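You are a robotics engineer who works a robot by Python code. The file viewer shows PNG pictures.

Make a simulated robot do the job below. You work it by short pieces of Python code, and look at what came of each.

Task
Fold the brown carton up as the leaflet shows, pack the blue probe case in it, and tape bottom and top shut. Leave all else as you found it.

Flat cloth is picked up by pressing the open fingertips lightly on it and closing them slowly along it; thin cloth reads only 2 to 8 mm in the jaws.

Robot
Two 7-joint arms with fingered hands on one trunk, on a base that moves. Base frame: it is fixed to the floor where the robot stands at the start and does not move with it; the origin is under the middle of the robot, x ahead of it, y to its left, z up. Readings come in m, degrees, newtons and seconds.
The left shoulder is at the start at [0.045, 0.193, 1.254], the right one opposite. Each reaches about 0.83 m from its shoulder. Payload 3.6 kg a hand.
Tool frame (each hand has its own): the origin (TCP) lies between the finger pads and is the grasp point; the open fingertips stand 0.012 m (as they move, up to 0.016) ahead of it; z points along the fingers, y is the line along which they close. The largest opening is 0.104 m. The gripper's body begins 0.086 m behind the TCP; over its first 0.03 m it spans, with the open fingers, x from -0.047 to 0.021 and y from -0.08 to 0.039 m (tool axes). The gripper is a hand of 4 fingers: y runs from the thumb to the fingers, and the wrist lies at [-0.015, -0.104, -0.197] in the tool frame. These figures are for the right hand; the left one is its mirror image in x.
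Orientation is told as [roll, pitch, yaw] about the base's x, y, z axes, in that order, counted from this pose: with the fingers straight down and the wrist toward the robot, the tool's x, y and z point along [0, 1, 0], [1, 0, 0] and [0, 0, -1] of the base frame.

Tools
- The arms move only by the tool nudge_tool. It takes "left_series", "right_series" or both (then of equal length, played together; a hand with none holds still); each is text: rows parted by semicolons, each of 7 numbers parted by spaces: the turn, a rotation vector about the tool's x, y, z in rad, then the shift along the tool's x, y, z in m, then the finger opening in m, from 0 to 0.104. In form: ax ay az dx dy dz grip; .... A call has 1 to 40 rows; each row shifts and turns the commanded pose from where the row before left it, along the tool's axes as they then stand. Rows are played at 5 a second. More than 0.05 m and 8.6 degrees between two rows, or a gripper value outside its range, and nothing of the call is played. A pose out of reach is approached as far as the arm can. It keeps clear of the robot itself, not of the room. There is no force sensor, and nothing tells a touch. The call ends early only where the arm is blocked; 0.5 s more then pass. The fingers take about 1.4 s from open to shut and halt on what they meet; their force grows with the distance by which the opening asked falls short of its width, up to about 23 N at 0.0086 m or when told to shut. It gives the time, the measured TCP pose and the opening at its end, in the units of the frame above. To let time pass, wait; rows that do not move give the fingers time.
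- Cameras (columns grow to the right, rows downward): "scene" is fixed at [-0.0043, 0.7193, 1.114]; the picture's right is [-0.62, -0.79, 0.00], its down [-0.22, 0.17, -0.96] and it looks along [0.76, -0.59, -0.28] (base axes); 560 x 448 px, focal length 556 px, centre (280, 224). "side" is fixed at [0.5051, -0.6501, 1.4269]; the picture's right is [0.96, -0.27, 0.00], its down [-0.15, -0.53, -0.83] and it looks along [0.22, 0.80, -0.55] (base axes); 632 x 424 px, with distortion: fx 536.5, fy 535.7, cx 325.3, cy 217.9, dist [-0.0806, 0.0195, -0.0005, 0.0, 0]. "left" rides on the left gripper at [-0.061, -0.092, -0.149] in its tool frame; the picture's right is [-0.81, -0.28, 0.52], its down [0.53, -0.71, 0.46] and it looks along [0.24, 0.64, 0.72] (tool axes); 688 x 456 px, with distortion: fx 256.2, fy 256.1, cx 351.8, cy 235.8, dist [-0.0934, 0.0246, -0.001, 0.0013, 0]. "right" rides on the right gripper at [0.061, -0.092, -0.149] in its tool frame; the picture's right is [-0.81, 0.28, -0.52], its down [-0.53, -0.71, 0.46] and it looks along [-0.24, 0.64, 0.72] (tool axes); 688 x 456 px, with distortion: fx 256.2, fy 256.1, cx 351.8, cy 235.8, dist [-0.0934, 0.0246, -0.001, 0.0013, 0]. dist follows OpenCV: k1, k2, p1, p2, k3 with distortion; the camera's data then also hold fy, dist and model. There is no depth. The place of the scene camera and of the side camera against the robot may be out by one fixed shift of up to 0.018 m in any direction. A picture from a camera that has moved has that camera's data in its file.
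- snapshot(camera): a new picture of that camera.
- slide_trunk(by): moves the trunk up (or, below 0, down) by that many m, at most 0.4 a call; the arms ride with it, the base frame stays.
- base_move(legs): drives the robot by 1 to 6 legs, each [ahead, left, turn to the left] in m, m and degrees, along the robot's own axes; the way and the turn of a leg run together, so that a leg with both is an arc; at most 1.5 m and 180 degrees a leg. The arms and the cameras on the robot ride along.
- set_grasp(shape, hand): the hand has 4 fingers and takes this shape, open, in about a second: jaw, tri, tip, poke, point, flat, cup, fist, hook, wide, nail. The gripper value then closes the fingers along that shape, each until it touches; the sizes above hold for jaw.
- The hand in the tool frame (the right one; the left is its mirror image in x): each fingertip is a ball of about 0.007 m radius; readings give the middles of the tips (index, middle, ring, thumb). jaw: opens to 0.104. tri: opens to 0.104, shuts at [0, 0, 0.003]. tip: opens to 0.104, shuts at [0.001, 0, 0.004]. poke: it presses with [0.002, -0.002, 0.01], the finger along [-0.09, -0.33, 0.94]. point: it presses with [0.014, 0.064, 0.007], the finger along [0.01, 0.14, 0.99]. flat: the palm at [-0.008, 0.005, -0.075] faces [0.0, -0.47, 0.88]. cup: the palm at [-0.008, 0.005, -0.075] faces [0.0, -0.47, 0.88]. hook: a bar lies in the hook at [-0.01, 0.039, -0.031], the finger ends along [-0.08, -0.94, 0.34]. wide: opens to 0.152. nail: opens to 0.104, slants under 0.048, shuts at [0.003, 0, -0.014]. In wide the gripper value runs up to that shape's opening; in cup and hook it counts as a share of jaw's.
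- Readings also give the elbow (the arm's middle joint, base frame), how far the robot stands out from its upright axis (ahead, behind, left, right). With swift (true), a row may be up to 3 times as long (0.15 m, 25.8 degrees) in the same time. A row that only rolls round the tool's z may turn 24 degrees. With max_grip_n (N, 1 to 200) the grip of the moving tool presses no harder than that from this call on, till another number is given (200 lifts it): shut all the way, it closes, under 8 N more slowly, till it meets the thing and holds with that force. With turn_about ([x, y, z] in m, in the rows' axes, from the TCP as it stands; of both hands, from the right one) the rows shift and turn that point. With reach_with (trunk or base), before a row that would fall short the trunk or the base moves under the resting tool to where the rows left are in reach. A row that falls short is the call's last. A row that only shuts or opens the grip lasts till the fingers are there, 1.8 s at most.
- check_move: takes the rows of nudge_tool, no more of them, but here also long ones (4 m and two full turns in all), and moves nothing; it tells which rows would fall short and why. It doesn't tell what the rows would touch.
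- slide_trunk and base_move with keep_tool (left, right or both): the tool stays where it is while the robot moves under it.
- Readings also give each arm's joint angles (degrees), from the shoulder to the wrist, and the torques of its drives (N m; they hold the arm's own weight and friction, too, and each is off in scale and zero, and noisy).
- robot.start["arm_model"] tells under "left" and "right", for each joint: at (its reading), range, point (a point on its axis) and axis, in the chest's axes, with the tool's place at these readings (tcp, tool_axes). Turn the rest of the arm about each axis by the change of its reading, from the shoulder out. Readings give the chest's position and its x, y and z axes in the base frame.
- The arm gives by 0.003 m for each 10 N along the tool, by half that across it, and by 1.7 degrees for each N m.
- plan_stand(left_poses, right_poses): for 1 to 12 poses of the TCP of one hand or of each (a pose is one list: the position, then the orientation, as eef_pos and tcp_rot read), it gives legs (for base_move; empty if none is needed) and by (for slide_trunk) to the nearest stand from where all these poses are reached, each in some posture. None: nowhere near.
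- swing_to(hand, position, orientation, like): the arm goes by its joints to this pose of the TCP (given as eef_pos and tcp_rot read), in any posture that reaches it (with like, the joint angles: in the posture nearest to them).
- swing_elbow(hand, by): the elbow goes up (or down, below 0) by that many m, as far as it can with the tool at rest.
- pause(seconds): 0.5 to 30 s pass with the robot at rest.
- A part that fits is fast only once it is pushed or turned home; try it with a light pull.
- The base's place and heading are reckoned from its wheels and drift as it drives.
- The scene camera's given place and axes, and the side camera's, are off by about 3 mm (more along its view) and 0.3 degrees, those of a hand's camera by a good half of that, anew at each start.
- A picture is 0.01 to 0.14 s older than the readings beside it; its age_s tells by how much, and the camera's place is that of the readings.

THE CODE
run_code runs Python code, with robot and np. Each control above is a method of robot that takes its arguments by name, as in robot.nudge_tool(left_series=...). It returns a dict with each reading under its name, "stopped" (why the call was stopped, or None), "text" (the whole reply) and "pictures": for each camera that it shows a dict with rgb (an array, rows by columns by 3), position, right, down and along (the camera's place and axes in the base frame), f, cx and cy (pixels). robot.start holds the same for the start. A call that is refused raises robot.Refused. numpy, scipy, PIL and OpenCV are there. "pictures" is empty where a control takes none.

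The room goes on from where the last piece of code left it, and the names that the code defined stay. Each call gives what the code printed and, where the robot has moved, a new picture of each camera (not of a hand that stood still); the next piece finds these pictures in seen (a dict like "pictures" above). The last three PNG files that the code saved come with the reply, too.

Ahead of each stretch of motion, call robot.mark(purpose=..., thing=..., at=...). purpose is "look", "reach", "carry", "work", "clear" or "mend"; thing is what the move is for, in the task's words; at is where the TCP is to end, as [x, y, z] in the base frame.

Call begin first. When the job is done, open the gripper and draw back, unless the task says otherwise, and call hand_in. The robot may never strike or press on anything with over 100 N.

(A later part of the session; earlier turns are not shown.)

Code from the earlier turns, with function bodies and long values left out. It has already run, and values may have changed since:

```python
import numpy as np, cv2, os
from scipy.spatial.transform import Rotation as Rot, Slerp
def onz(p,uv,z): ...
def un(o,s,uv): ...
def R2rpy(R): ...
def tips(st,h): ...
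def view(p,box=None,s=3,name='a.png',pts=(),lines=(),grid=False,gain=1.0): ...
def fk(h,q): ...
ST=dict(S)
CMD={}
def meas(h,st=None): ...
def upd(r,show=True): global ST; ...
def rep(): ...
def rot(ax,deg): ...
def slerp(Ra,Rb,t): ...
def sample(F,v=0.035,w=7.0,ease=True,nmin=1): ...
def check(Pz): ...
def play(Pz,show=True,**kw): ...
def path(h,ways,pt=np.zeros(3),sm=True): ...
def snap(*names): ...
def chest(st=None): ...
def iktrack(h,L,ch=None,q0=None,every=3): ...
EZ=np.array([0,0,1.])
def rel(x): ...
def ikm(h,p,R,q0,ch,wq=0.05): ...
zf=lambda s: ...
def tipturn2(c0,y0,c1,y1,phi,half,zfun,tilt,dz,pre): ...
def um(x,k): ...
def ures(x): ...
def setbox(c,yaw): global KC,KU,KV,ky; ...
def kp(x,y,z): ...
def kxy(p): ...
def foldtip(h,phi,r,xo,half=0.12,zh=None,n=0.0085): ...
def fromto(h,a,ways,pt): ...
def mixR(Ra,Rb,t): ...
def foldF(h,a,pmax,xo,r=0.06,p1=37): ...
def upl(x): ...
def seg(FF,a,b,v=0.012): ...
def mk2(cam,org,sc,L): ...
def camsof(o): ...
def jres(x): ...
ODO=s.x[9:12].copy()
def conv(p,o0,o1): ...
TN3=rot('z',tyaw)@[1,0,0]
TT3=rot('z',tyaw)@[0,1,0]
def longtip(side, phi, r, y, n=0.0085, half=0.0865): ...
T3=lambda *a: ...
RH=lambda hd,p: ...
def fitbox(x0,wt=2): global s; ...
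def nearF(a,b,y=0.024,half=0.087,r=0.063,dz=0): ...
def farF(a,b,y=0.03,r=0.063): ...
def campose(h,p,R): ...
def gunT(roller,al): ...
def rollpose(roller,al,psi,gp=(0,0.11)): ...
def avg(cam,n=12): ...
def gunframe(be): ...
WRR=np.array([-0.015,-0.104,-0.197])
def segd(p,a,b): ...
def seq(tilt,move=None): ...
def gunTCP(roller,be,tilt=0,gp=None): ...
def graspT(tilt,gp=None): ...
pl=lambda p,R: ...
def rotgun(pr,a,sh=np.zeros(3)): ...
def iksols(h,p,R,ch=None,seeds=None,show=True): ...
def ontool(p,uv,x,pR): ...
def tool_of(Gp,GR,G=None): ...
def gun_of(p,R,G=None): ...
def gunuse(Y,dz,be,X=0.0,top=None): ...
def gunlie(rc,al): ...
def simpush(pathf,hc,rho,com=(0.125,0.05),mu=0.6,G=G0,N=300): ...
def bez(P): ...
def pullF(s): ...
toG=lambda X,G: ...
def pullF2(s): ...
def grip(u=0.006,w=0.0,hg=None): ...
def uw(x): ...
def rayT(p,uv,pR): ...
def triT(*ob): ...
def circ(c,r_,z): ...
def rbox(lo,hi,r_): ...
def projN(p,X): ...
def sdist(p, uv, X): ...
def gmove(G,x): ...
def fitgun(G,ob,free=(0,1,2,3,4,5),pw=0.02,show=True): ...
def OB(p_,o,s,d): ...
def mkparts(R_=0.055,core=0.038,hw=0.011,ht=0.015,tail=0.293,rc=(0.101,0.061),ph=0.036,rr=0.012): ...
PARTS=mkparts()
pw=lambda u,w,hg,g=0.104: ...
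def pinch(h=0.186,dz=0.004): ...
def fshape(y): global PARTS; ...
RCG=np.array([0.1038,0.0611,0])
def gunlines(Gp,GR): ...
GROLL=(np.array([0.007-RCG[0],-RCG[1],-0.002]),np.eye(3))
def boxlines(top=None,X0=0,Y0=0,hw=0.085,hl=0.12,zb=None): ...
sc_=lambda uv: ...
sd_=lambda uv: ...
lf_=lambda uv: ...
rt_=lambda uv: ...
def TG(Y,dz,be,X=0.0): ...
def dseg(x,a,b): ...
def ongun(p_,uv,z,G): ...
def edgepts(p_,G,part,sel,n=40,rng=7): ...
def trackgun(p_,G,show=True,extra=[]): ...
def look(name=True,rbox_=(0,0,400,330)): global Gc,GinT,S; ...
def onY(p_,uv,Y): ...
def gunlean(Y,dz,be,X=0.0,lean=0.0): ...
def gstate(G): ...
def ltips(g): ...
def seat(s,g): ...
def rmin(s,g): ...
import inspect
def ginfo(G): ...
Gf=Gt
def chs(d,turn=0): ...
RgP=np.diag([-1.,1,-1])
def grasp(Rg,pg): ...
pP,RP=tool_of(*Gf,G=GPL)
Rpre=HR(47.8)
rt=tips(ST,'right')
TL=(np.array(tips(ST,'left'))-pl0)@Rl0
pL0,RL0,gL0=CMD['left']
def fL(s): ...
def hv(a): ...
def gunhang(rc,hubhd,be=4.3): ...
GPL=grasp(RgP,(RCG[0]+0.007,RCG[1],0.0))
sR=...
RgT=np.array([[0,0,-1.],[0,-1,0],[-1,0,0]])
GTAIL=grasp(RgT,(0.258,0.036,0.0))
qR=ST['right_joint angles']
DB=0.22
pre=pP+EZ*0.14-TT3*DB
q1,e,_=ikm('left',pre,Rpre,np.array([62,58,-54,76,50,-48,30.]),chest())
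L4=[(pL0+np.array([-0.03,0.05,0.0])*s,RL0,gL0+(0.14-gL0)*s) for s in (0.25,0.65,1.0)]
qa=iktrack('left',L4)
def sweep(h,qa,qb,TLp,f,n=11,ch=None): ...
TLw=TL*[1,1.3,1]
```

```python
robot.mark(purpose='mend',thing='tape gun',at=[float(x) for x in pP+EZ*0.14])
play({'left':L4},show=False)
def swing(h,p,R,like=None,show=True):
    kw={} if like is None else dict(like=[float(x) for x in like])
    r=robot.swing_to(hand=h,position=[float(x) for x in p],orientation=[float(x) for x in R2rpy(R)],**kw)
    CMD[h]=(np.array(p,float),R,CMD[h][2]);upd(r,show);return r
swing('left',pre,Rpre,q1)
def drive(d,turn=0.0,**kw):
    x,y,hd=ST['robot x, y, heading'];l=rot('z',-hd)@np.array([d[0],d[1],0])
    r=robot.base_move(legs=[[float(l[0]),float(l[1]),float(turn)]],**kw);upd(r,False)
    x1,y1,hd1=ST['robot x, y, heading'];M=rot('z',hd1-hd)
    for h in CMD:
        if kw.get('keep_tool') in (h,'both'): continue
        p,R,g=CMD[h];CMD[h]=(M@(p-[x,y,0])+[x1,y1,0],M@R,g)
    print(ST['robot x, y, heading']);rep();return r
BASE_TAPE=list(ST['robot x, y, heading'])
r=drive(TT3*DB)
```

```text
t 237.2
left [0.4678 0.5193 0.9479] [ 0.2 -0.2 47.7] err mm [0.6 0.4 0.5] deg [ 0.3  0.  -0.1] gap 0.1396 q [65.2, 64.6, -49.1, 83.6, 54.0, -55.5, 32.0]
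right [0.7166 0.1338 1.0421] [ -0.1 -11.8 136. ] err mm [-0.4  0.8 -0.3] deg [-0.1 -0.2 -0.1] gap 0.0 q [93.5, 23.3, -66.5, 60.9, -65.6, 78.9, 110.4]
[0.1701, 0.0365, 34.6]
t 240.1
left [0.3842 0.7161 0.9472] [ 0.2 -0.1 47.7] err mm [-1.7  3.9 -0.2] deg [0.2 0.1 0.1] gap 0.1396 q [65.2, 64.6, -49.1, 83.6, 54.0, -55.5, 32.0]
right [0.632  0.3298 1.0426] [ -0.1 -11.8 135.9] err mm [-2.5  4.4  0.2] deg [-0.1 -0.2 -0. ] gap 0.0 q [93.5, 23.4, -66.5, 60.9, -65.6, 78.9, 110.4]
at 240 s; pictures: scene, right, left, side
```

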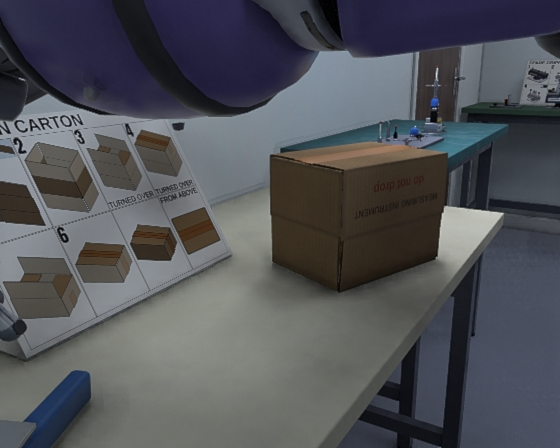

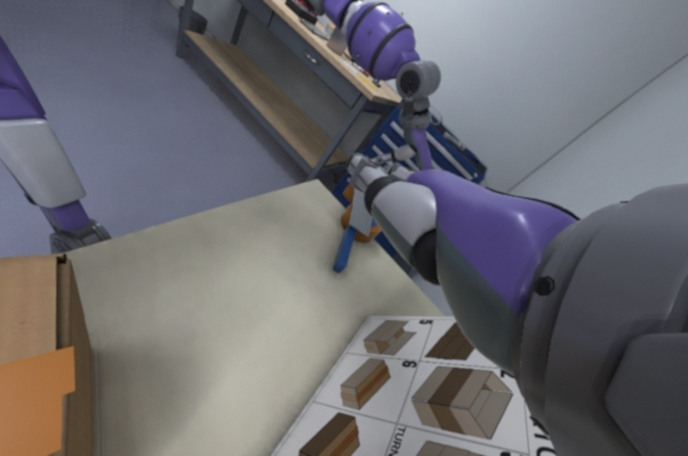

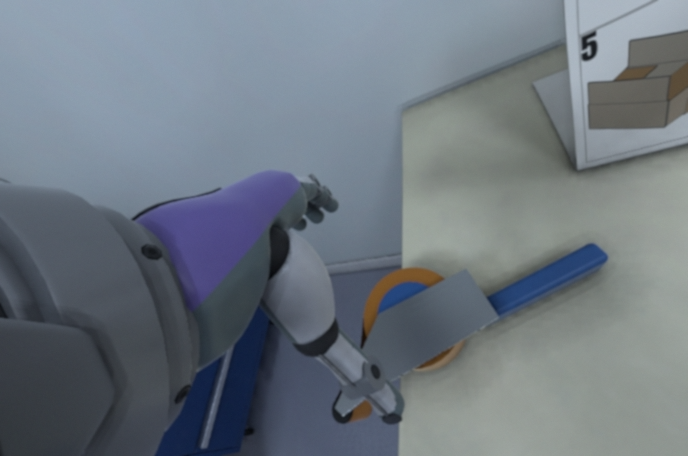

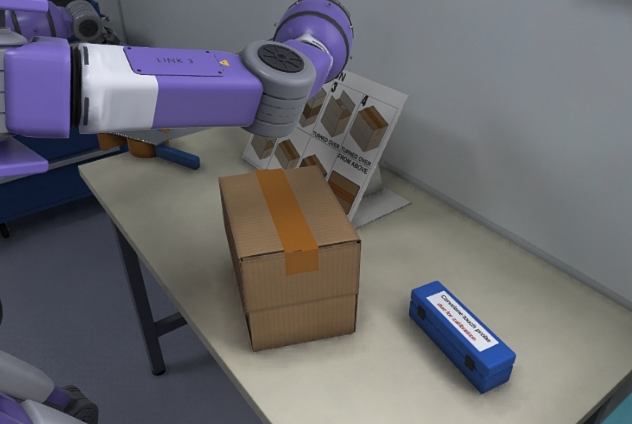

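```python
for h in CMD:
    p,R=meas(h);CMD[h]=(p,CMD[h][1],CMD[h][2])
SC1={'scene':avg('scene',8),'side':avg('side',8)};ODO1=np.array(ODO)
PL=avg('left',6);PR1=avg('right',4)
view(PL,(310,220,630,450),4,'a.png',gain=1.4)
view(PL,(310,220,630,450),4,'b.png',gain=1.4,lines=gunlines(*Gf))
```

```text
0.6908077135672995
0.6903959281970758
4.065318890669273
6.688132804260164
at 240 s; pictures: a.png, b.png
```

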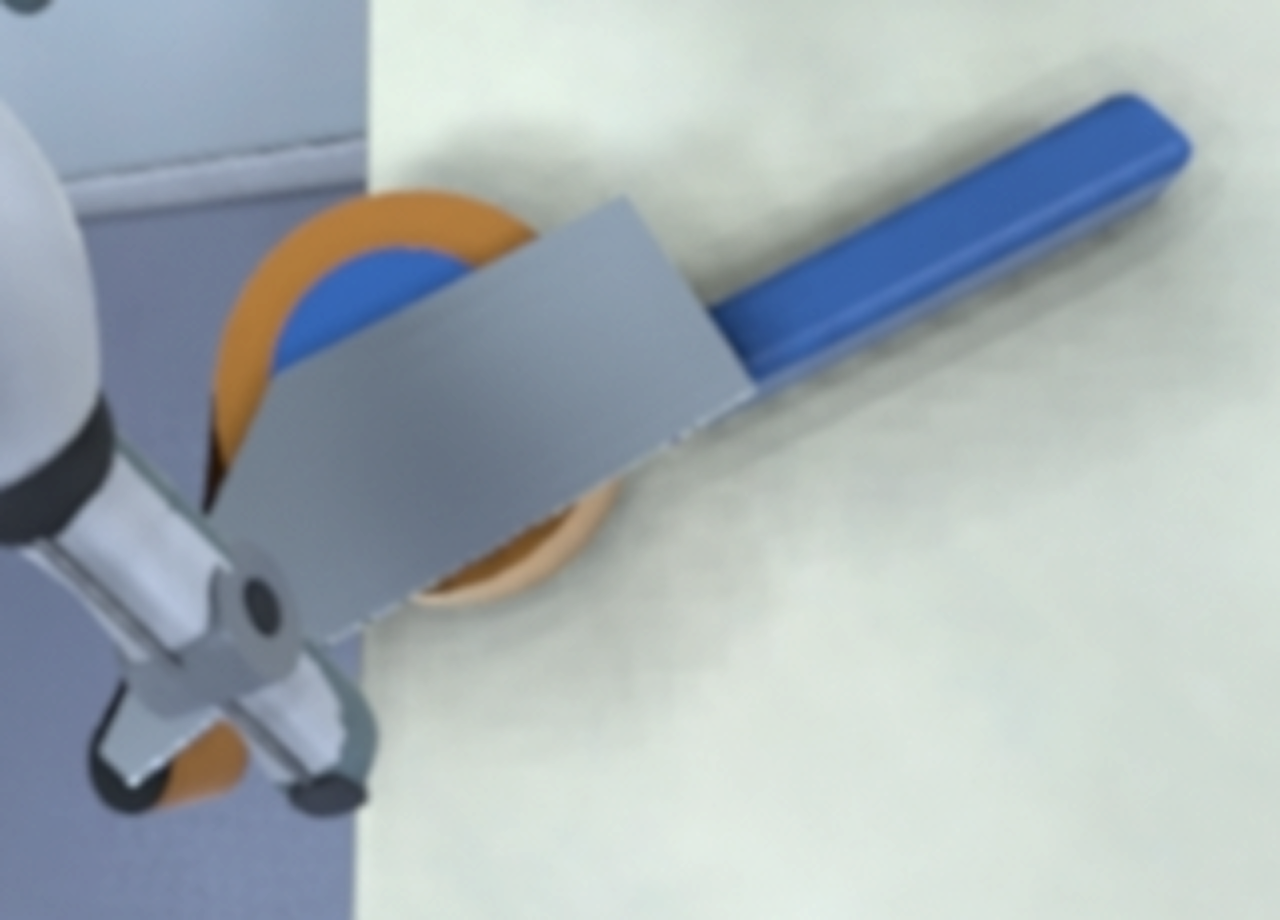

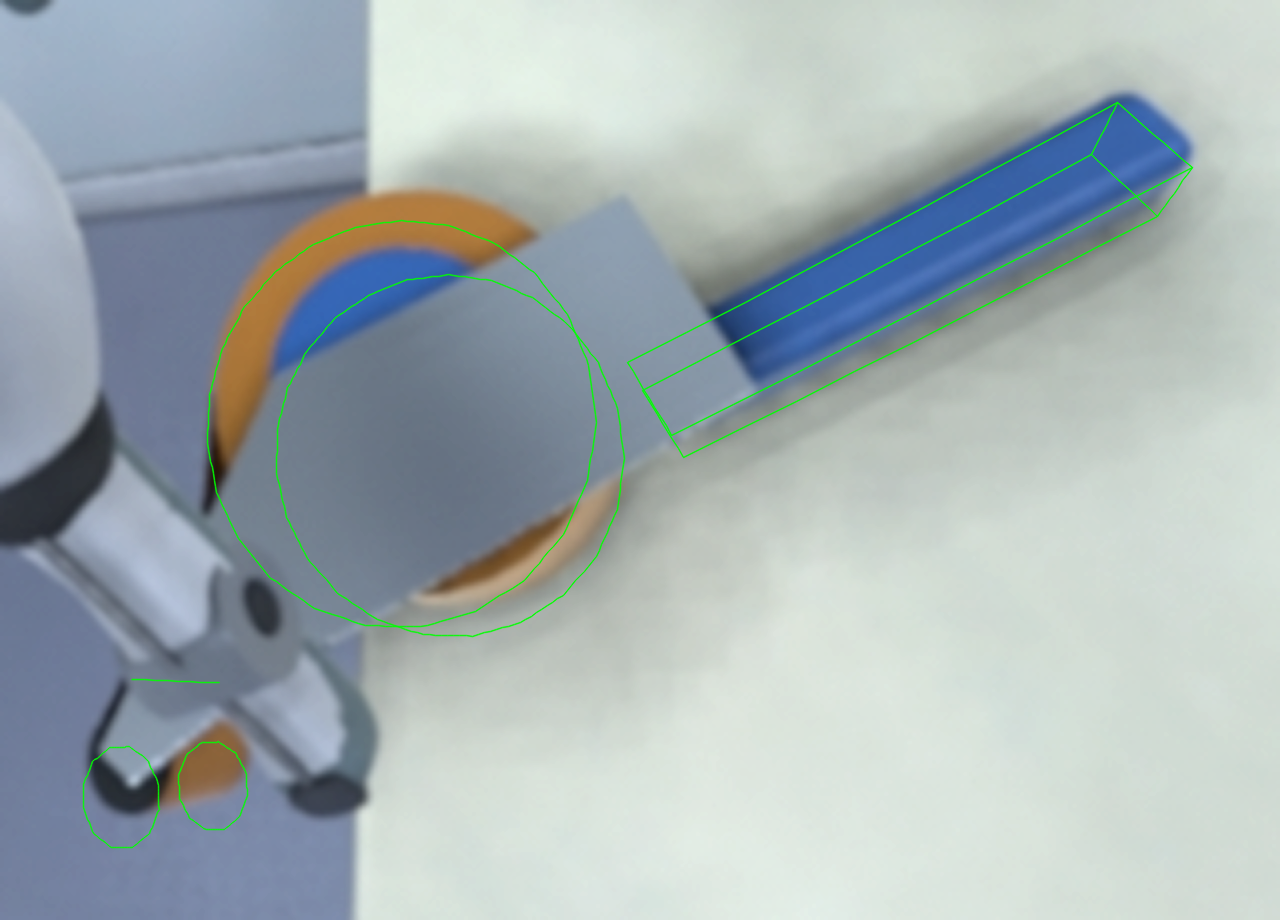

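```python
ob2=OB(PL,(310,220),4,{'roll':[(216,380),(250,277),(320,213),(410,189),(500,213),(530,233),(450,606),(540,580),(600,525),(617,490)],
 'handle':[(720,303),(900,208),(1100,102),(1160,112),(800,385),(1000,288),(1150,208)],
 'roller':[(89,765),(130,815),(190,803),(247,757)]})
G1=fitgun(Gf,ob2,free=(0,1,2,3,4,5),pw=0.05);ginfo(G1)
print(G1[1])
view(PL,(310,220,630,450),4,'b.png',gain=1.4,lines=gunlines(*G1))
for uv in [(625,197),(757,392),(272,378),(205,515),(415,597),(330,643),(100,752),(135,785)]:
    print(np.round(ongun(PL,un((310,220),4,uv),G1,0.0295),4) if False else '',end='')
print([round(float(onz(PL,un((310,220),4,uv),0.7795)@TT3),4) for uv in [(370,20),(368,180),(362,630),(355,900)]])
```

```text
dx [ 5.3  4.4  1.7  2.3  0.7 -1.2] res [-0.5  0.2  0.4  0.6 -0.  -0.2  0.1 -0.6 -0.2 -0.2 -0.2  0.6  1.2 -0.2  1.5  1.4  0.3 -0.5  0.1  0.4 -0.2]
roller [0.269 0.747 0.814] n,t 0.547 0.576
roll [0.387 0.72  0.81 ] n,t 0.644 0.504
tail [0.507 0.573 0.799] n,t 0.694 0.32
com [0.388 0.701 0.817] n,t 0.637 0.485
handle heading -43.30692022603
[[ 0.7267  0.6869  0.0121]
 [-0.6849  0.7257 -0.0645]
 [-0.0531  0.0386  0.9978]]
[0.5288, 0.5308, 0.5337, 0.5354]
at 240 s; pictures: b.png
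```

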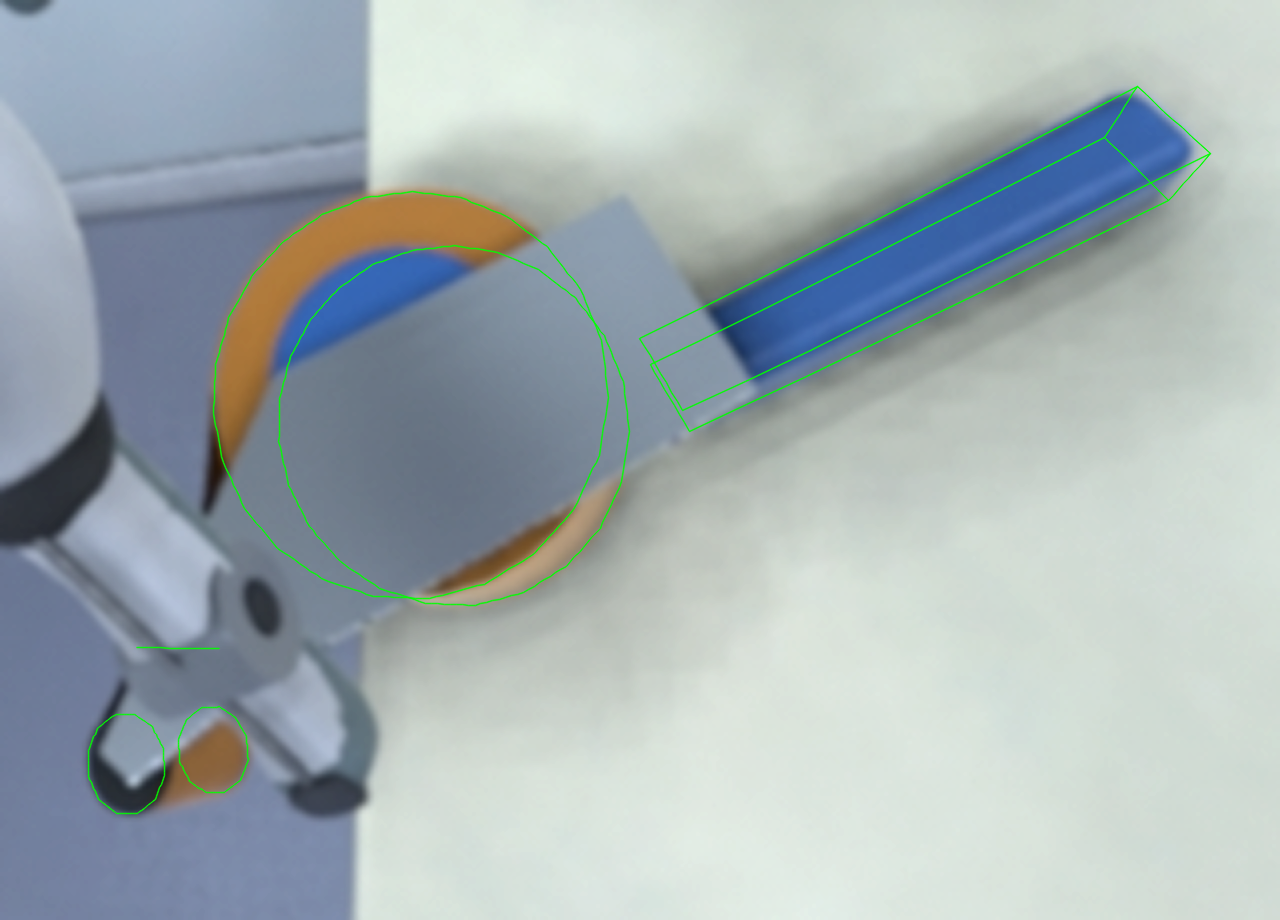

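```python
for uv in [(625,197),(757,392),(272,378),(205,515),(415,597),(330,643),(100,752),(135,785)]:
    print(np.round(ongun(PL,un((310,220),4,uv),0.0295,G1),4),end=' ')
GPL=grasp(RgP,(RCG[0]+0.006,RCG[1],0.0))
pP,RP=tool_of(*G1,G=GPL);print(pP,R2rpy(RP))
robot.mark(purpose='mend',thing='tape gun',at=[float(x) for x in pP])
Pz=sample({'left':path('left',[(pP-RP[:,2]*0.05,RP,0.14),(pP,RP,0.14)])},v=0.028)
r=play(Pz)
```

```text
[0.1786 0.0751 0.0295] [0.1797 0.0201 0.0295] [0.0738 0.0745 0.0295] [0.0429 0.0484 0.0295] [0.0882 0.0101 0.0295] [0.0643 0.008  0.0295] [-0.0044  0.004   0.0295] [ 0.0033 -0.0058  0.0295] [0.3911 0.7162 0.8101] [ 3.0461 -2.2112 46.5754]
t 241.6
left [0.3898 0.7171 0.8123] [ 3.1 -2.3 46.5] err mm [-1.3  0.9  2.2] deg [ 0.1 -0.  -0.1] gap 0.1396 q [56.2, 53.1, -51.9, 67.7, 41.2, -38.4, 33.6]
right [0.6319 0.3298 1.0429] [ -0.1 -11.8 135.9] err mm [-0.1  0.   0.3] deg [-0.1 -0.2 -0. ] gap 0.0 q [93.5, 23.4, -66.5, 61.0, -65.6, 78.9, 110.4]
at 242 s; pictures: scene, left, side
```

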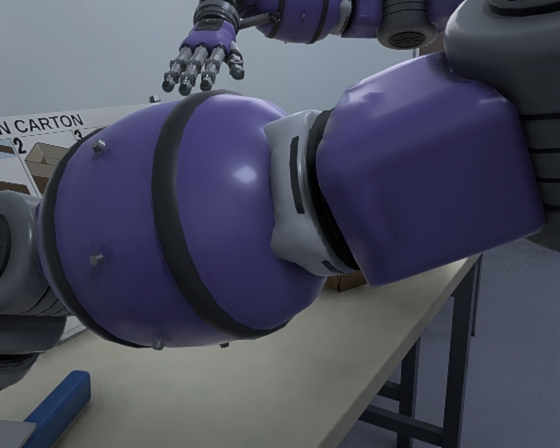

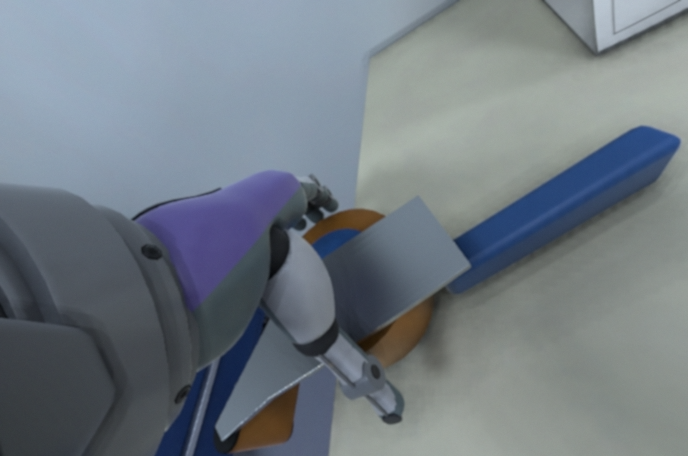

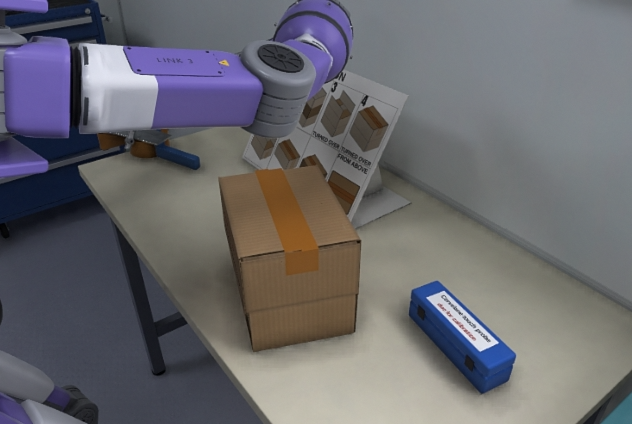

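```python
PL2=avg('left',4)
view(PL2,(190,110,688,456),2,'b.png',gain=1.4,lines=gunlines(*G1),pts=tips(ST,'left'))
print(np.round([toG(t,G1) for t in tips(ST,'left')],4))
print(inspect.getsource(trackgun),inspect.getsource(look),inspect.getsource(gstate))
```

```text
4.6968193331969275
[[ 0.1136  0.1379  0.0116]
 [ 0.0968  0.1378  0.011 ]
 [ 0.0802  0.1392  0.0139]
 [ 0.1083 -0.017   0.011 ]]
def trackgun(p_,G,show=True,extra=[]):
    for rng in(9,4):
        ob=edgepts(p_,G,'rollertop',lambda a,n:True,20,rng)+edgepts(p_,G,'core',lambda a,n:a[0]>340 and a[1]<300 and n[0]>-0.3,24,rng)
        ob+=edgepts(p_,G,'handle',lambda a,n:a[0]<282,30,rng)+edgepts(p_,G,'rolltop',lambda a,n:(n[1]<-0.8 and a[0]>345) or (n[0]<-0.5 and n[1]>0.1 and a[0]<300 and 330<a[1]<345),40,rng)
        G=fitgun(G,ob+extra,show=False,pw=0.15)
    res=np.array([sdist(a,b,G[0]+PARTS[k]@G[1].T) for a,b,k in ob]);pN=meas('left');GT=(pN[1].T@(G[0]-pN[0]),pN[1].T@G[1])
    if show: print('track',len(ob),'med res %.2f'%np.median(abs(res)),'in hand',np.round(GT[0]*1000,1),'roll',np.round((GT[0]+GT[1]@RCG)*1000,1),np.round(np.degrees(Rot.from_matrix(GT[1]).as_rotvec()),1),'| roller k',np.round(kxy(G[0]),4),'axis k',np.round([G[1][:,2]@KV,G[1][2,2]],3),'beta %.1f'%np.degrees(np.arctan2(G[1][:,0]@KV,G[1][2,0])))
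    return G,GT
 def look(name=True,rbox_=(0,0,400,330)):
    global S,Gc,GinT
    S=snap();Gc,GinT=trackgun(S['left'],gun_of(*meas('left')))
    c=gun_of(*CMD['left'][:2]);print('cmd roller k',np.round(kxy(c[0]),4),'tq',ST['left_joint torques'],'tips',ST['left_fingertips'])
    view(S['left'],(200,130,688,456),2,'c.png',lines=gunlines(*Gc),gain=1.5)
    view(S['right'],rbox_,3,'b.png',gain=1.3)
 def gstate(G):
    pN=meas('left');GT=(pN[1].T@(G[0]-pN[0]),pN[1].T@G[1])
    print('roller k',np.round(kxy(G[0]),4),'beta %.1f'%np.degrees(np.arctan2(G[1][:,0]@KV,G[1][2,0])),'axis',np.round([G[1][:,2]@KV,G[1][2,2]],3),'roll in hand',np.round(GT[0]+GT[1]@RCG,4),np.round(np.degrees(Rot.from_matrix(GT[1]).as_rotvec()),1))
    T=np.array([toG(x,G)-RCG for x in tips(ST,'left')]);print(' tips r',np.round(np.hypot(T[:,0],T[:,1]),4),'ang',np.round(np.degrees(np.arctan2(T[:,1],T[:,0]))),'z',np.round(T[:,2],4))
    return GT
at 242 s; pictures: b.png
```

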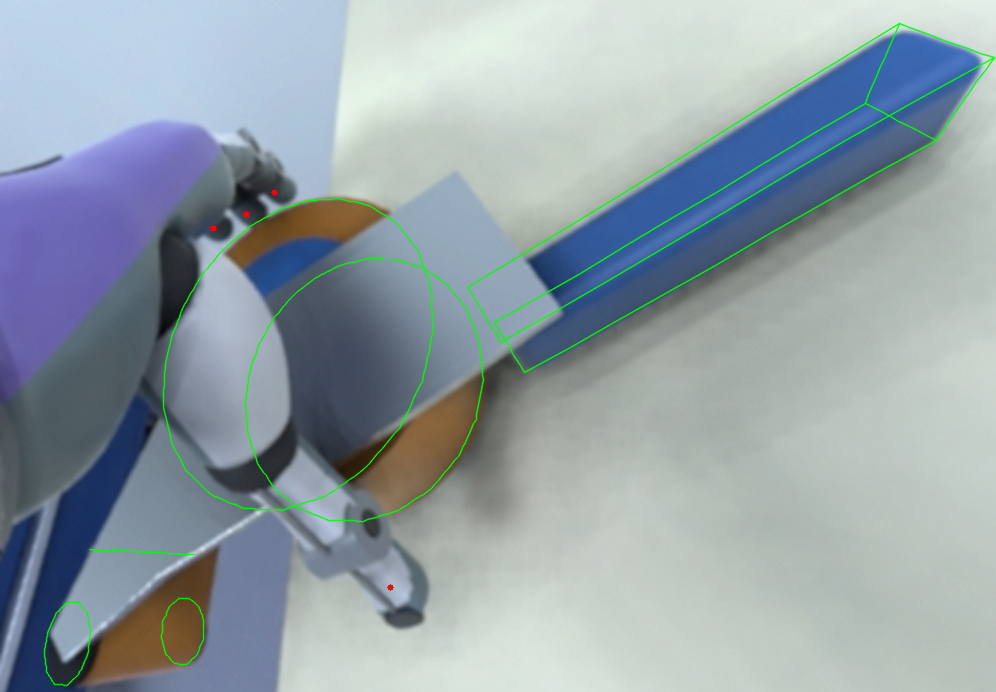

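```python
robot.mark(purpose='mend',thing='tape gun',at=[float(x) for x in pP])
r=play({'left':[(pP,RP,0.0)]*2})
T=np.array([toG(x,G1)-RCG for x in tips(ST,'left')]);print(np.round(T,4))
if ST['left_finger_gap']>0.095:
    up=pP+np.array([0.012,-0.025,0.04])
    robot.mark(purpose='mend',thing='tape gun',at=[float(x) for x in up])
    r=play({'left':[(pP+np.array([0,0,0.006]),RP,0.0),(pP+np.array([0.003,-0.006,0.02]),RP,0.0),(pP+np.array([0.008,-0.017,0.033]),RP,0.0),(up,RP,0.0)]})
PL3=snap('left')['left']
Gc=gun_of(*meas('left'),G=GPL)
view(PL3,(190,90,688,456),2,'b.png',gain=1.4,lines=gunlines(*Gc),pts=tips(ST,'left'))
```

```text
t 243.5
left [0.3913 0.7176 0.8123] [ 3.1 -2.4 46.5] err mm [0.2 1.4 2.2] deg [ 0.2 -0.1 -0.1] gap 0.1177 q [56.2, 53.0, -51.8, 67.7, 41.0, -38.4, 33.7]
right [0.6319 0.3298 1.0428] [ -0.1 -11.8 135.9] err mm [-0.1  0.   0.2] deg [-0.1 -0.2 -0. ] gap 0.0 q [93.5, 23.3, -66.5, 60.9, -65.6, 78.9, 110.4]
[[ 0.0112  0.0611  0.0011]
 [-0.006   0.0569 -0.0018]
 [-0.0219  0.0569  0.0026]
 [ 0.0044 -0.0673  0.0059]]
t 244.8
left [0.4018 0.692  0.8493] [ 3.3 -2.3 46.5] err mm [-1.3  0.8 -0.8] deg [ 0.2  0.1 -0.1] gap 0.1071 q [57.2, 56.9, -52.1, 79.7, 38.1, -46.5, 41.0]
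right [0.632  0.3301 1.0428] [ -0.1 -11.8 135.9] err mm [0.  0.3 0.2] deg [-0.1 -0.2 -0. ] gap 0.0 q [93.5, 23.4, -66.5, 61.0, -65.6, 78.9, 110.4]
at 245 s; pictures: scene, left, side, b.png
```

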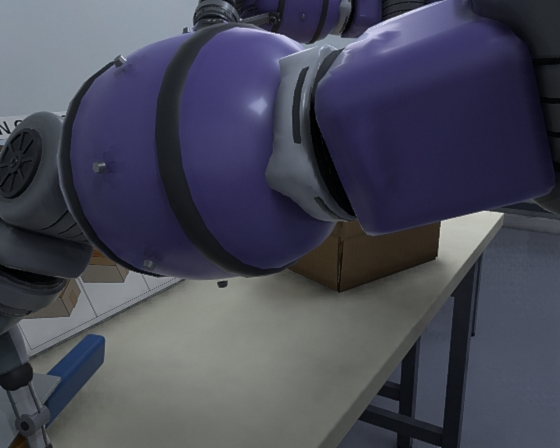

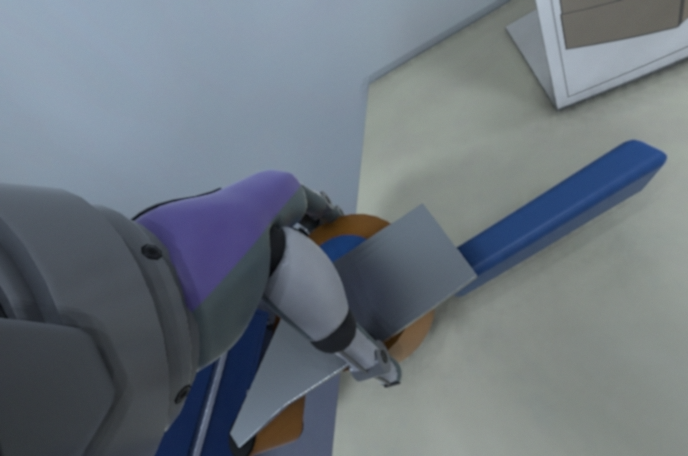

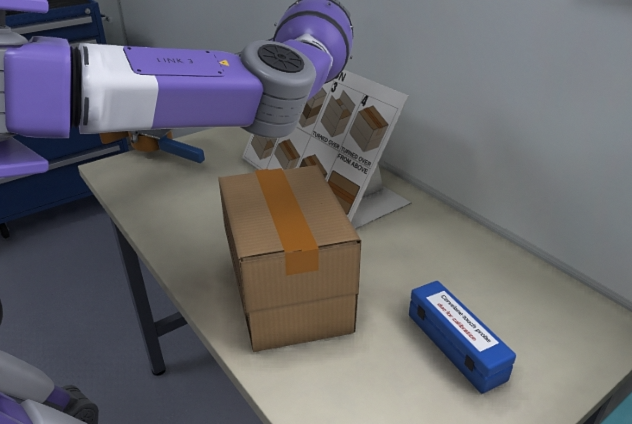

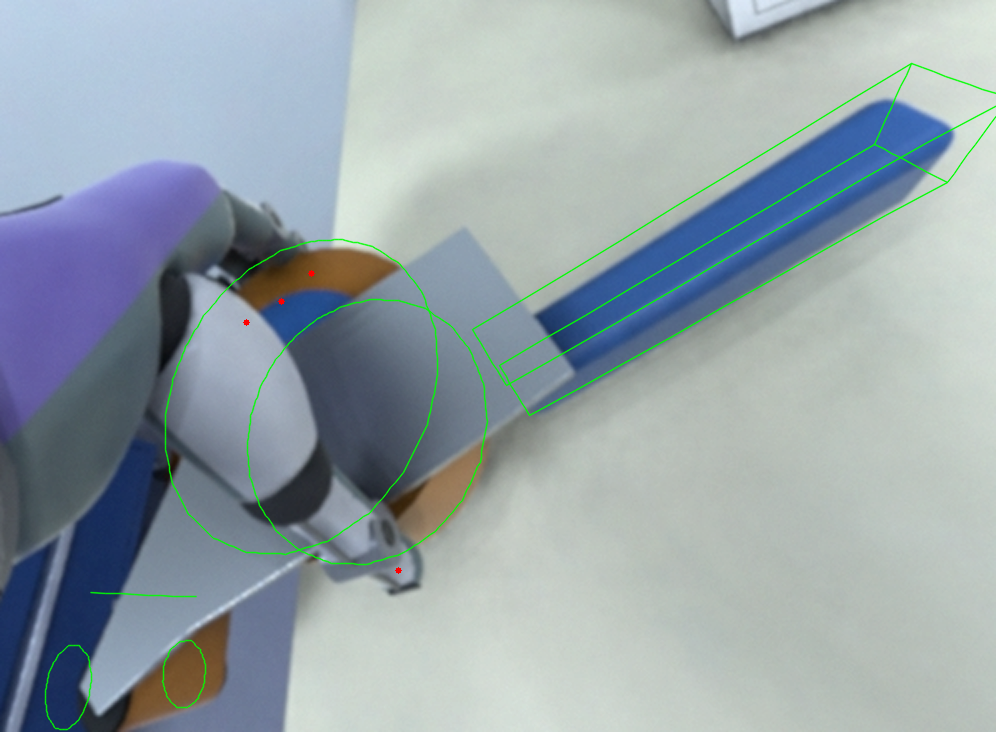

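```python
ob3=OB(PL3,(190,90),2,{'roll':[(250,308),(290,265),(340,248),(390,260),(440,525),(470,485),(483,445)],
 'handle':[(545,310),(700,208),(865,105),(925,110),(600,372),(750,290),(900,205),(940,165)],
 (0.1786,0.0751,0.0295):(465,228),(0.1797,0.0201,0.0295):(574,374),(-0.0044,0.004,0.0295):(80,685),(0.0033,-0.0058,0.0295):(100,714)})
Gc=fitgun(Gc,ob3,pw=0.05)
def inhand(h,G):
    p,R=meas(h);GT=(R.T@(G[0]-p),R.T@G[1]);print('roll in hand',np.round((GT[0]+GT[1]@np.array([*RCG[:2],0]))*1000,1));return GT
GinT=inhand('left',Gc);print(np.degrees(Rot.from_matrix(GinT[1]@RgP.T).as_rotvec()))
SH=np.array([*(np.array(ST['robot x, y, heading'][:2])-BASE_TAPE[:2]),0]);print(SH)
HA=np.array([0.53,0.17,0.915])+SH;GA=gunhang(HA,-60,-4.9)
pA,RA=tool_of(*GA);print(pA,R2rpy(RA))
pT,RT=tool_of(*GA,G=GTAIL);print(pT,R2rpy(RT))
pc,Rc,_=CMD['left']
mid=(pc*0.55+pA*0.45+np.array([0,0,0.035]),slerp(Rc,RA,0.35),0.0)
FL=path('left',[mid,(pA,RA,0.0)])
pr_,Rr_,_=CMD['right']
preT=(pT-RT[:,2]*0.085,RT,0.06)
FR=path('right',[(pr_*0.5+preT[0]*0.5+np.array([0.02,-0.03,0.04]),slerp(Rr_,RT,0.5),0.08),preT])
Pz=sample({'left':FL,'right':FR},v=0.03,w=6)
iktrack('left',Pz['left'],every=4);iktrack('right',Pz['right'],every=4)
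for (a,Ra,_),(b,Rb,_) in list(zip(Pz['left'],Pz['right']))[::2]:
    G=gun_of(a,Ra);tl=G[0]+G[1]@[0.293,0.036,0];print(np.round(G[0],3),np.round(tl,3),'n',round(tl@TN3,3),'R',np.round(b,3),round(np.linalg.norm(tl-b),3))
```

```text
dx [ 0.   1.  -9.6  5.4  0.5  0.8] res [-11.4  -4.4   0.    1.3  -1.2  -1.3  -1.6  -0.9   1.8   2.    0.5  -1.3   0.4   0.7   0.2  -0.4  -0.2  -0.5  -0.7   0.5   0.2  -0.1  -0.4]
roll in hand [6.3 0.2 6.9]
[-5.3524  0.5279 -0.7548]
[-0.0837  0.1942  0.    ]
[0.4436 0.3706 0.9212] [-90.9493   4.1003  24.6376]
[0.436  0.3583 1.0708] [   0.    -4.9 -150. ]
left 0 [ 56.  58. -52.  82.  41. -46.  41.] err 0.0 elbow [0.06 0.5  1.12] wrist [0.32 0.61 1.05]
left 4 [ 52.  66. -48.  96.  63. -41.  42.] err 0.0 elbow [0.02 0.5  1.14] wrist [0.29 0.58 1.08]
left 8 [ 42.  68. -43. 100.  94. -31.  26.] err 0.0 elbow [-0.    0.5   1.14] wrist [0.27 0.57 1.06]
left 12 [ 26.  58. -28.  96. 123. -35.   0.] err 0.0 elbow [-0.01  0.46  1.08] wrist [0.26 0.55 1.  ]
left 16 [ 20.  41. -21.  88. 138. -48. -13.] err 0.0 elbow [0.01 0.4  1.01] wrist [0.26 0.51 0.92]
left 17 [ 20.  39. -21.  87. 139. -50. -15.] err 0.0 elbow [0.02 0.4  1.01] wrist [0.27 0.51 0.91]
right 0 [ 94.  23. -66.  61. -65.  81. 109.] err 0.0 elbow [ 0.61 -0.01  1.19] wrist [0.74 0.25 1.22]
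right 4 [101.  16. -66.  58. -61.  98. 100.] err 0.0 elbow [0.6  0.03 1.23] wrist [0.71 0.29 1.29]
right 8 [106.   7. -67.  55. -59. 108.  93.] err 0.0 elbow [0.58 0.07 1.25] wrist [0.66 0.34 1.32]
right 12 [108.  -2. -69.  50. -59. 115.  86.] err 0.0 elbow [0.55 0.11 1.26] wrist [0.61 0.39 1.33]
right 16 [118. -11. -87.  42. -45. 115.  72.] err 0.0 elbow [0.51 0.15 1.3 ] wrist [0.55 0.43 1.34]
right 17 [119. -13. -90.  41. -42. 115.  70.] err 0.0 elbow [0.5  0.15 1.31] wrist [0.54 0.44 1.34]
[0.283 0.711 0.843] [0.522 0.538 0.842] n 0.694 R [0.626 0.329 1.05 ] 0.313
[0.291 0.667 0.847] [0.523 0.49  0.896] n 0.676 R [0.603 0.324 1.08 ] 0.26
[0.302 0.62  0.851] [0.521 0.447 0.949] n 0.657 R [0.58  0.32  1.109] 0.213
[0.314 0.572 0.848] [0.514 0.414 0.996] n 0.637 R [0.556 0.322 1.129] 0.167
[0.326 0.527 0.84 ] [0.504 0.391 1.033] n 0.618 R [0.533 0.327 1.14 ] 0.128
[0.34  0.482 0.831] [0.49  0.377 1.062] n 0.601 R [0.512 0.334 1.146] 0.096
[0.354 0.436 0.823] [0.475 0.368 1.083] n 0.583 R [0.49  0.343 1.149] 0.072
[0.368 0.389 0.818] [0.459 0.363 1.097] n 0.566 R [0.469 0.351 1.152] 0.056
[0.382 0.341 0.817] [0.443 0.36  1.105] n 0.55 R [0.448 0.36  1.155] 0.05
at 245 s; pictures: none, as the robot has not moved
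```

```python
HA=np.array([0.53,0.16,0.914])+SH;GA=gunhang(HA,-60,-4.9)
pA,RA=tool_of(*GA)
for sg in (15,-15):
    GT_=grasp(rot('y',sg)@RgT,(0.258,0.036,0.0));p,R=tool_of(*GA,G=GT_);print(sg,np.round(p+R@WRR,3))
    if (p+R@WRR)[1]<0.40: GTAIL=GT_
pT,RT=tool_of(*GA,G=GTAIL);print(pT,R2rpy(RT))
mid=(pc*0.55+pA*0.45+np.array([0,0,0.03]),slerp(Rc,RA,0.4),0.0)
FL=path('left',[mid,(pA,RA,0.0)])
preT=(pT-RT[:,2]*0.075,RT,0.07)
FR=path('right',[(pr_*0.5+preT[0]*0.5+np.array([0.02,-0.04,0.035]),slerp(Rr_,RT,0.5),0.085),preT])
Pz=sample({'left':FL,'right':FR},v=0.03,w=6)
iktrack('left',Pz['left'],every=8);iktrack('right',Pz['right'],every=4)
TJ=np.array([[0.006,0.042,0.004],[-0.011,0.042,0.004],[-0.028,0.06,0],[0,-0.042,0.003]])
for (a,Ra,_),(b,Rb,_) in list(zip(Pz['left'],Pz['right']))[7::2]:
    G=gun_of(a,Ra);Hh=G[0]+PARTS['handle']@G[1].T;T=b+TJ@Rb.T;print(np.round(G[0],3),np.linalg.norm(Hh[:,None]-T[None],axis=2).min().round(3))
r=check(Pz)
```

```text
15 [0.558 0.377 1.254]
-15 [0.507 0.465 1.247]
[0.436  0.3483 1.0698] [ -15.    -4.9 -150. ]
left 0 [ 56.  58. -52.  82.  41. -46.  41.] err 0.0 elbow [0.06 0.5  1.12] wrist [0.32 0.61 1.05]
left 8 [ 39.  67. -41.  98. 102. -30.  19.] err 0.0 elbow [-0.    0.49  1.13] wrist [0.26 0.57 1.05]
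left 16 [ 19.  39. -21.  88. 139. -48. -15.] err 0.0 elbow [0.01 0.39 1.01] wrist [0.27 0.5  0.91]
right 0 [ 94.  24. -66.  62. -65.  81. 109.] err 0.0 elbow [ 0.61 -0.01  1.19] wrist [0.74 0.24 1.22]
right 4 [ 97.  23. -64.  68. -60.  93.  99.] err 0.0 elbow [ 0.61 -0.01  1.21] wrist [0.72 0.25 1.27]
right 8 [100.  18. -64.  70. -58. 101.  91.] err 0.0 elbow [0.61 0.02 1.22] wrist [0.67 0.29 1.3 ]
right 12 [102.  11. -65.  70. -57. 106.  84.] err 0.0 elbow [0.59 0.05 1.23] wrist [0.62 0.33 1.32]
right 16 [103.   3. -65.  68. -58. 109.  77.] err 0.0 elbow [0.57 0.09 1.24] wrist [0.57 0.36 1.33]
[0.323 0.54  0.836] 0.129
[0.337 0.49  0.828] 0.102
[0.352 0.439 0.82 ] 0.077
[0.367 0.387 0.816] 0.059
[0.382 0.333 0.815] 0.05
17 rows; check: every row is in reach
left fingertips at the last pose, as now bent (base frame): [[0.497, 0.384, 0.922], [0.495, 0.38, 0.904], [0.489, 0.381, 0.888], [0.388, 0.334, 0.925]]
right fingertips at the last pose, as now bent (base frame): [[0.378, 0.272, 1.17], [0.358, 0.287, 1.171], [0.355, 0.31, 1.181], [0.43, 0.264, 1.181]]
at 245 s; pictures: scene, side
```

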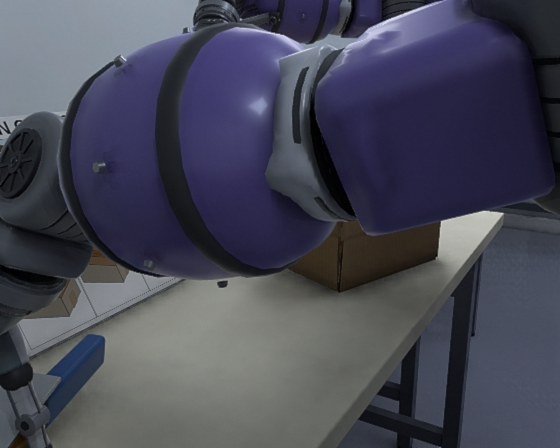

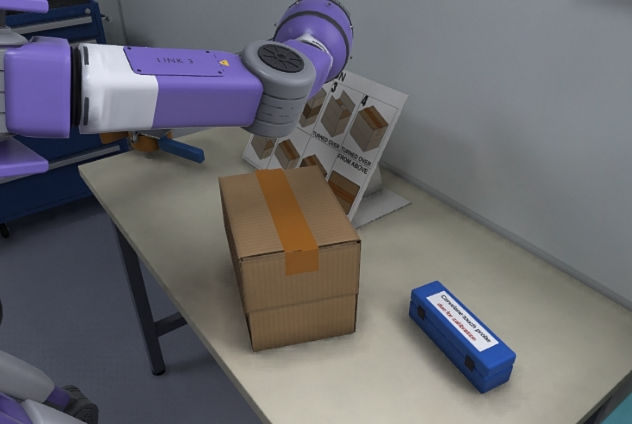

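```python
robot.mark(purpose='mend',thing='tape gun',at=[float(x) for x in pA])
upd(robot.set_grasp(shape='tri',hand='right'),False)
r=play(Pz)
pR_,RR_=meas('right');print(np.round((np.array(tips(ST,'right'))-pR_)@RR_,4))
S=snap();Gc=gun_of(*meas('left'))
view(S['left'],None,2,'a.png',gain=1.4,lines=gunlines(*Gc))
view(S['right'],None,2,'b.png',gain=1.4,lines=gunlines(*Gc))
```

```text
t 249.7
left [0.4427 0.3606 0.9197] [-90.6   4.1  24.9] err mm [-0.9 -0.  -0.5] deg [0.3 0.1 0.2] gap 0.104 q [19.2, 40.5, -23.2, 88.7, 141.0, -46.9, -16.2]
right [0.4504 0.3345 1.1419] [ -14.5   -4.9 -150.1] err mm [-0.7 -0.1 -0.1] deg [-0.4 -0.2 -0.1] gap 0.0704 q [109.6, 5.2, -76.0, 67.6, -49.7, 104.1, 73.4]
[[ 0.0085  0.0422  0.0034]
 [-0.0093  0.043   0.004 ]
 [-0.0252 -0.0073 -0.0552]
 [ 0.0005 -0.042   0.0029]]
at 250 s; pictures: scene, right, left, side, a.png, b.png
```

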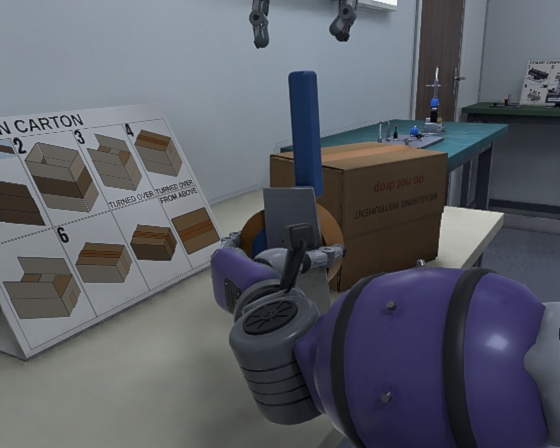

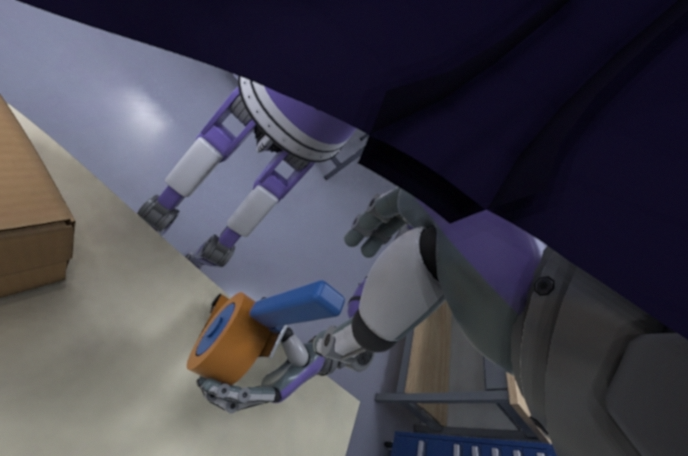

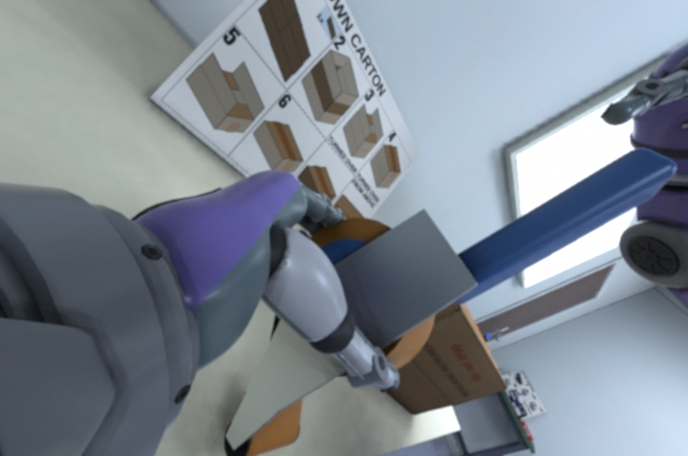

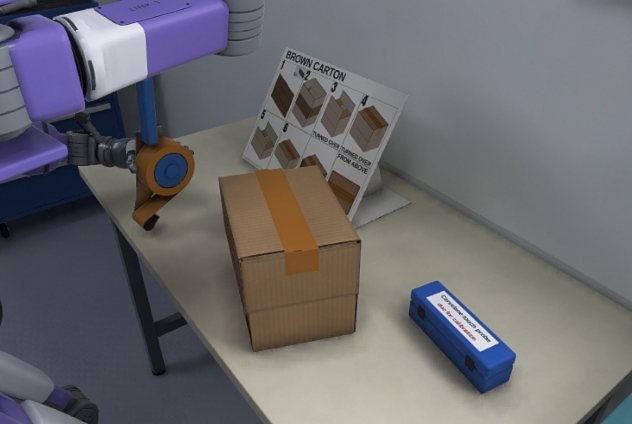

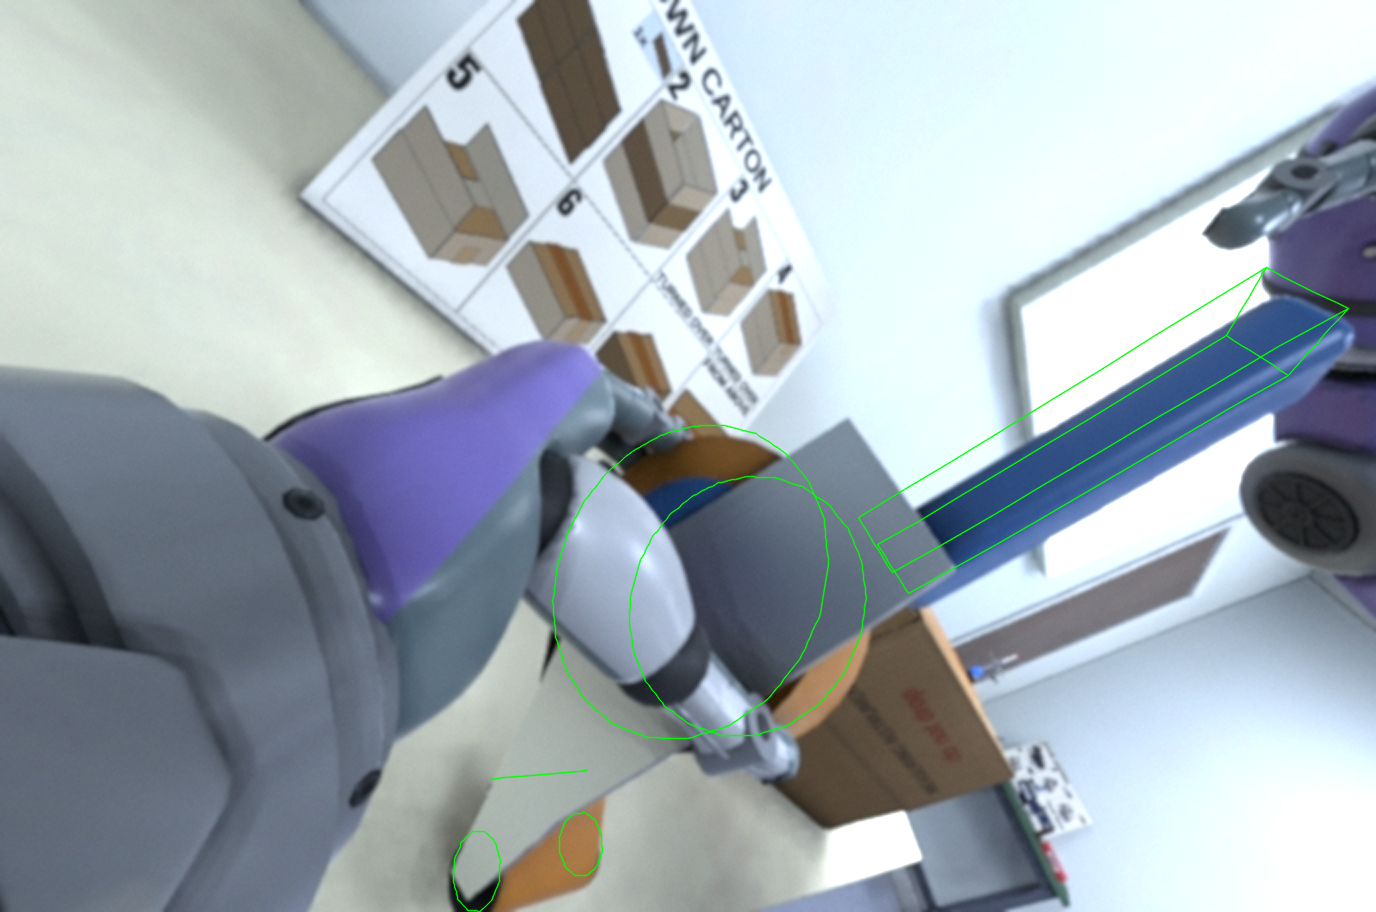

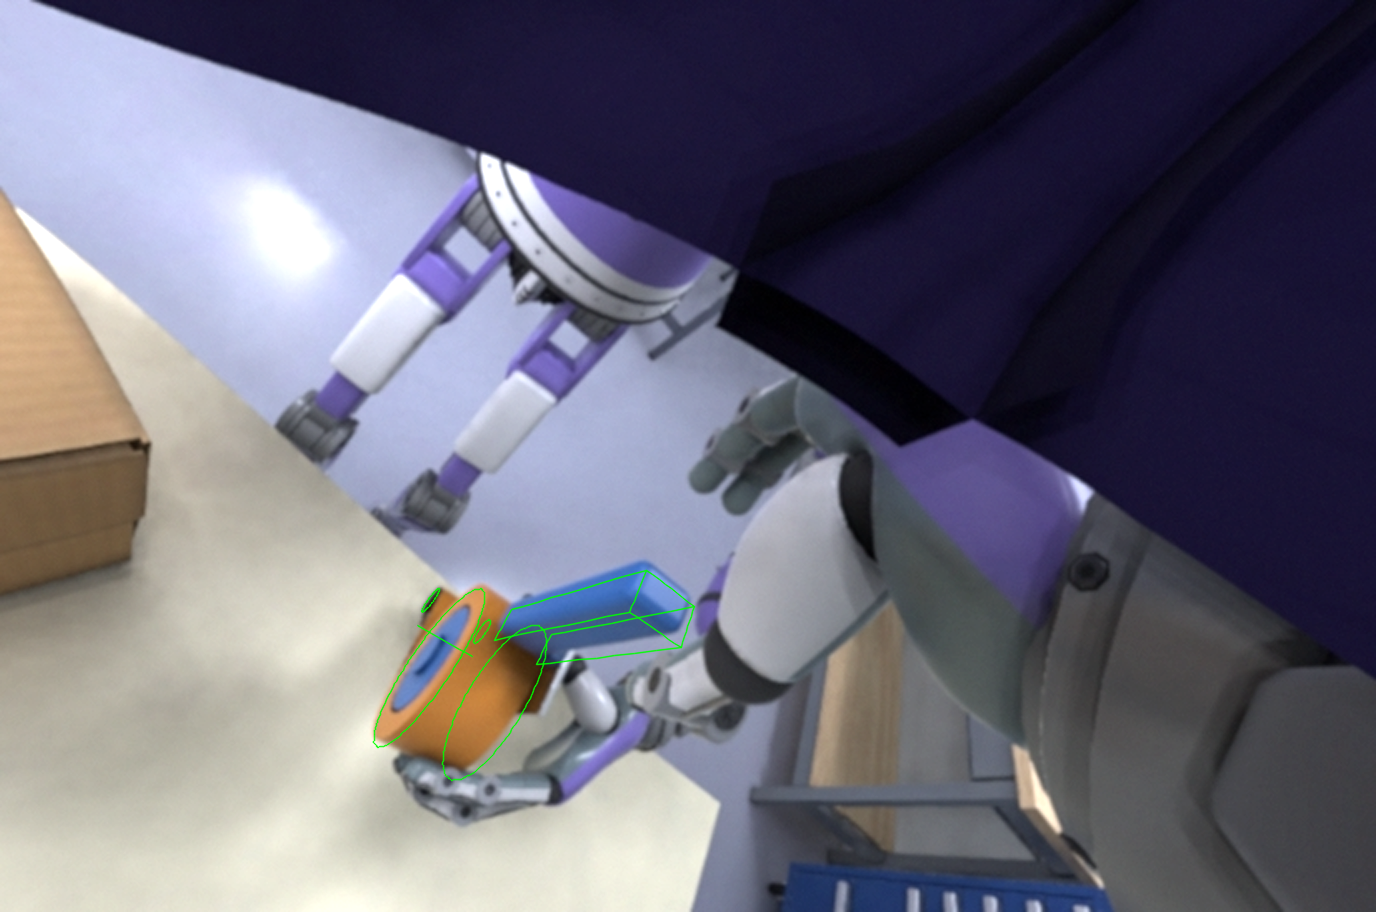

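```python
PL=avg('left',5);PR=avg('right',6)
view(PR,(170,260,370,420),6,'b.png',gain=1.4)
view(PL,(430,120,688,330),5,'a.png',gain=1.4)
```

```text
4.010469790402228
3.027844262054996
at 250 s; pictures: b.png, a.png
```

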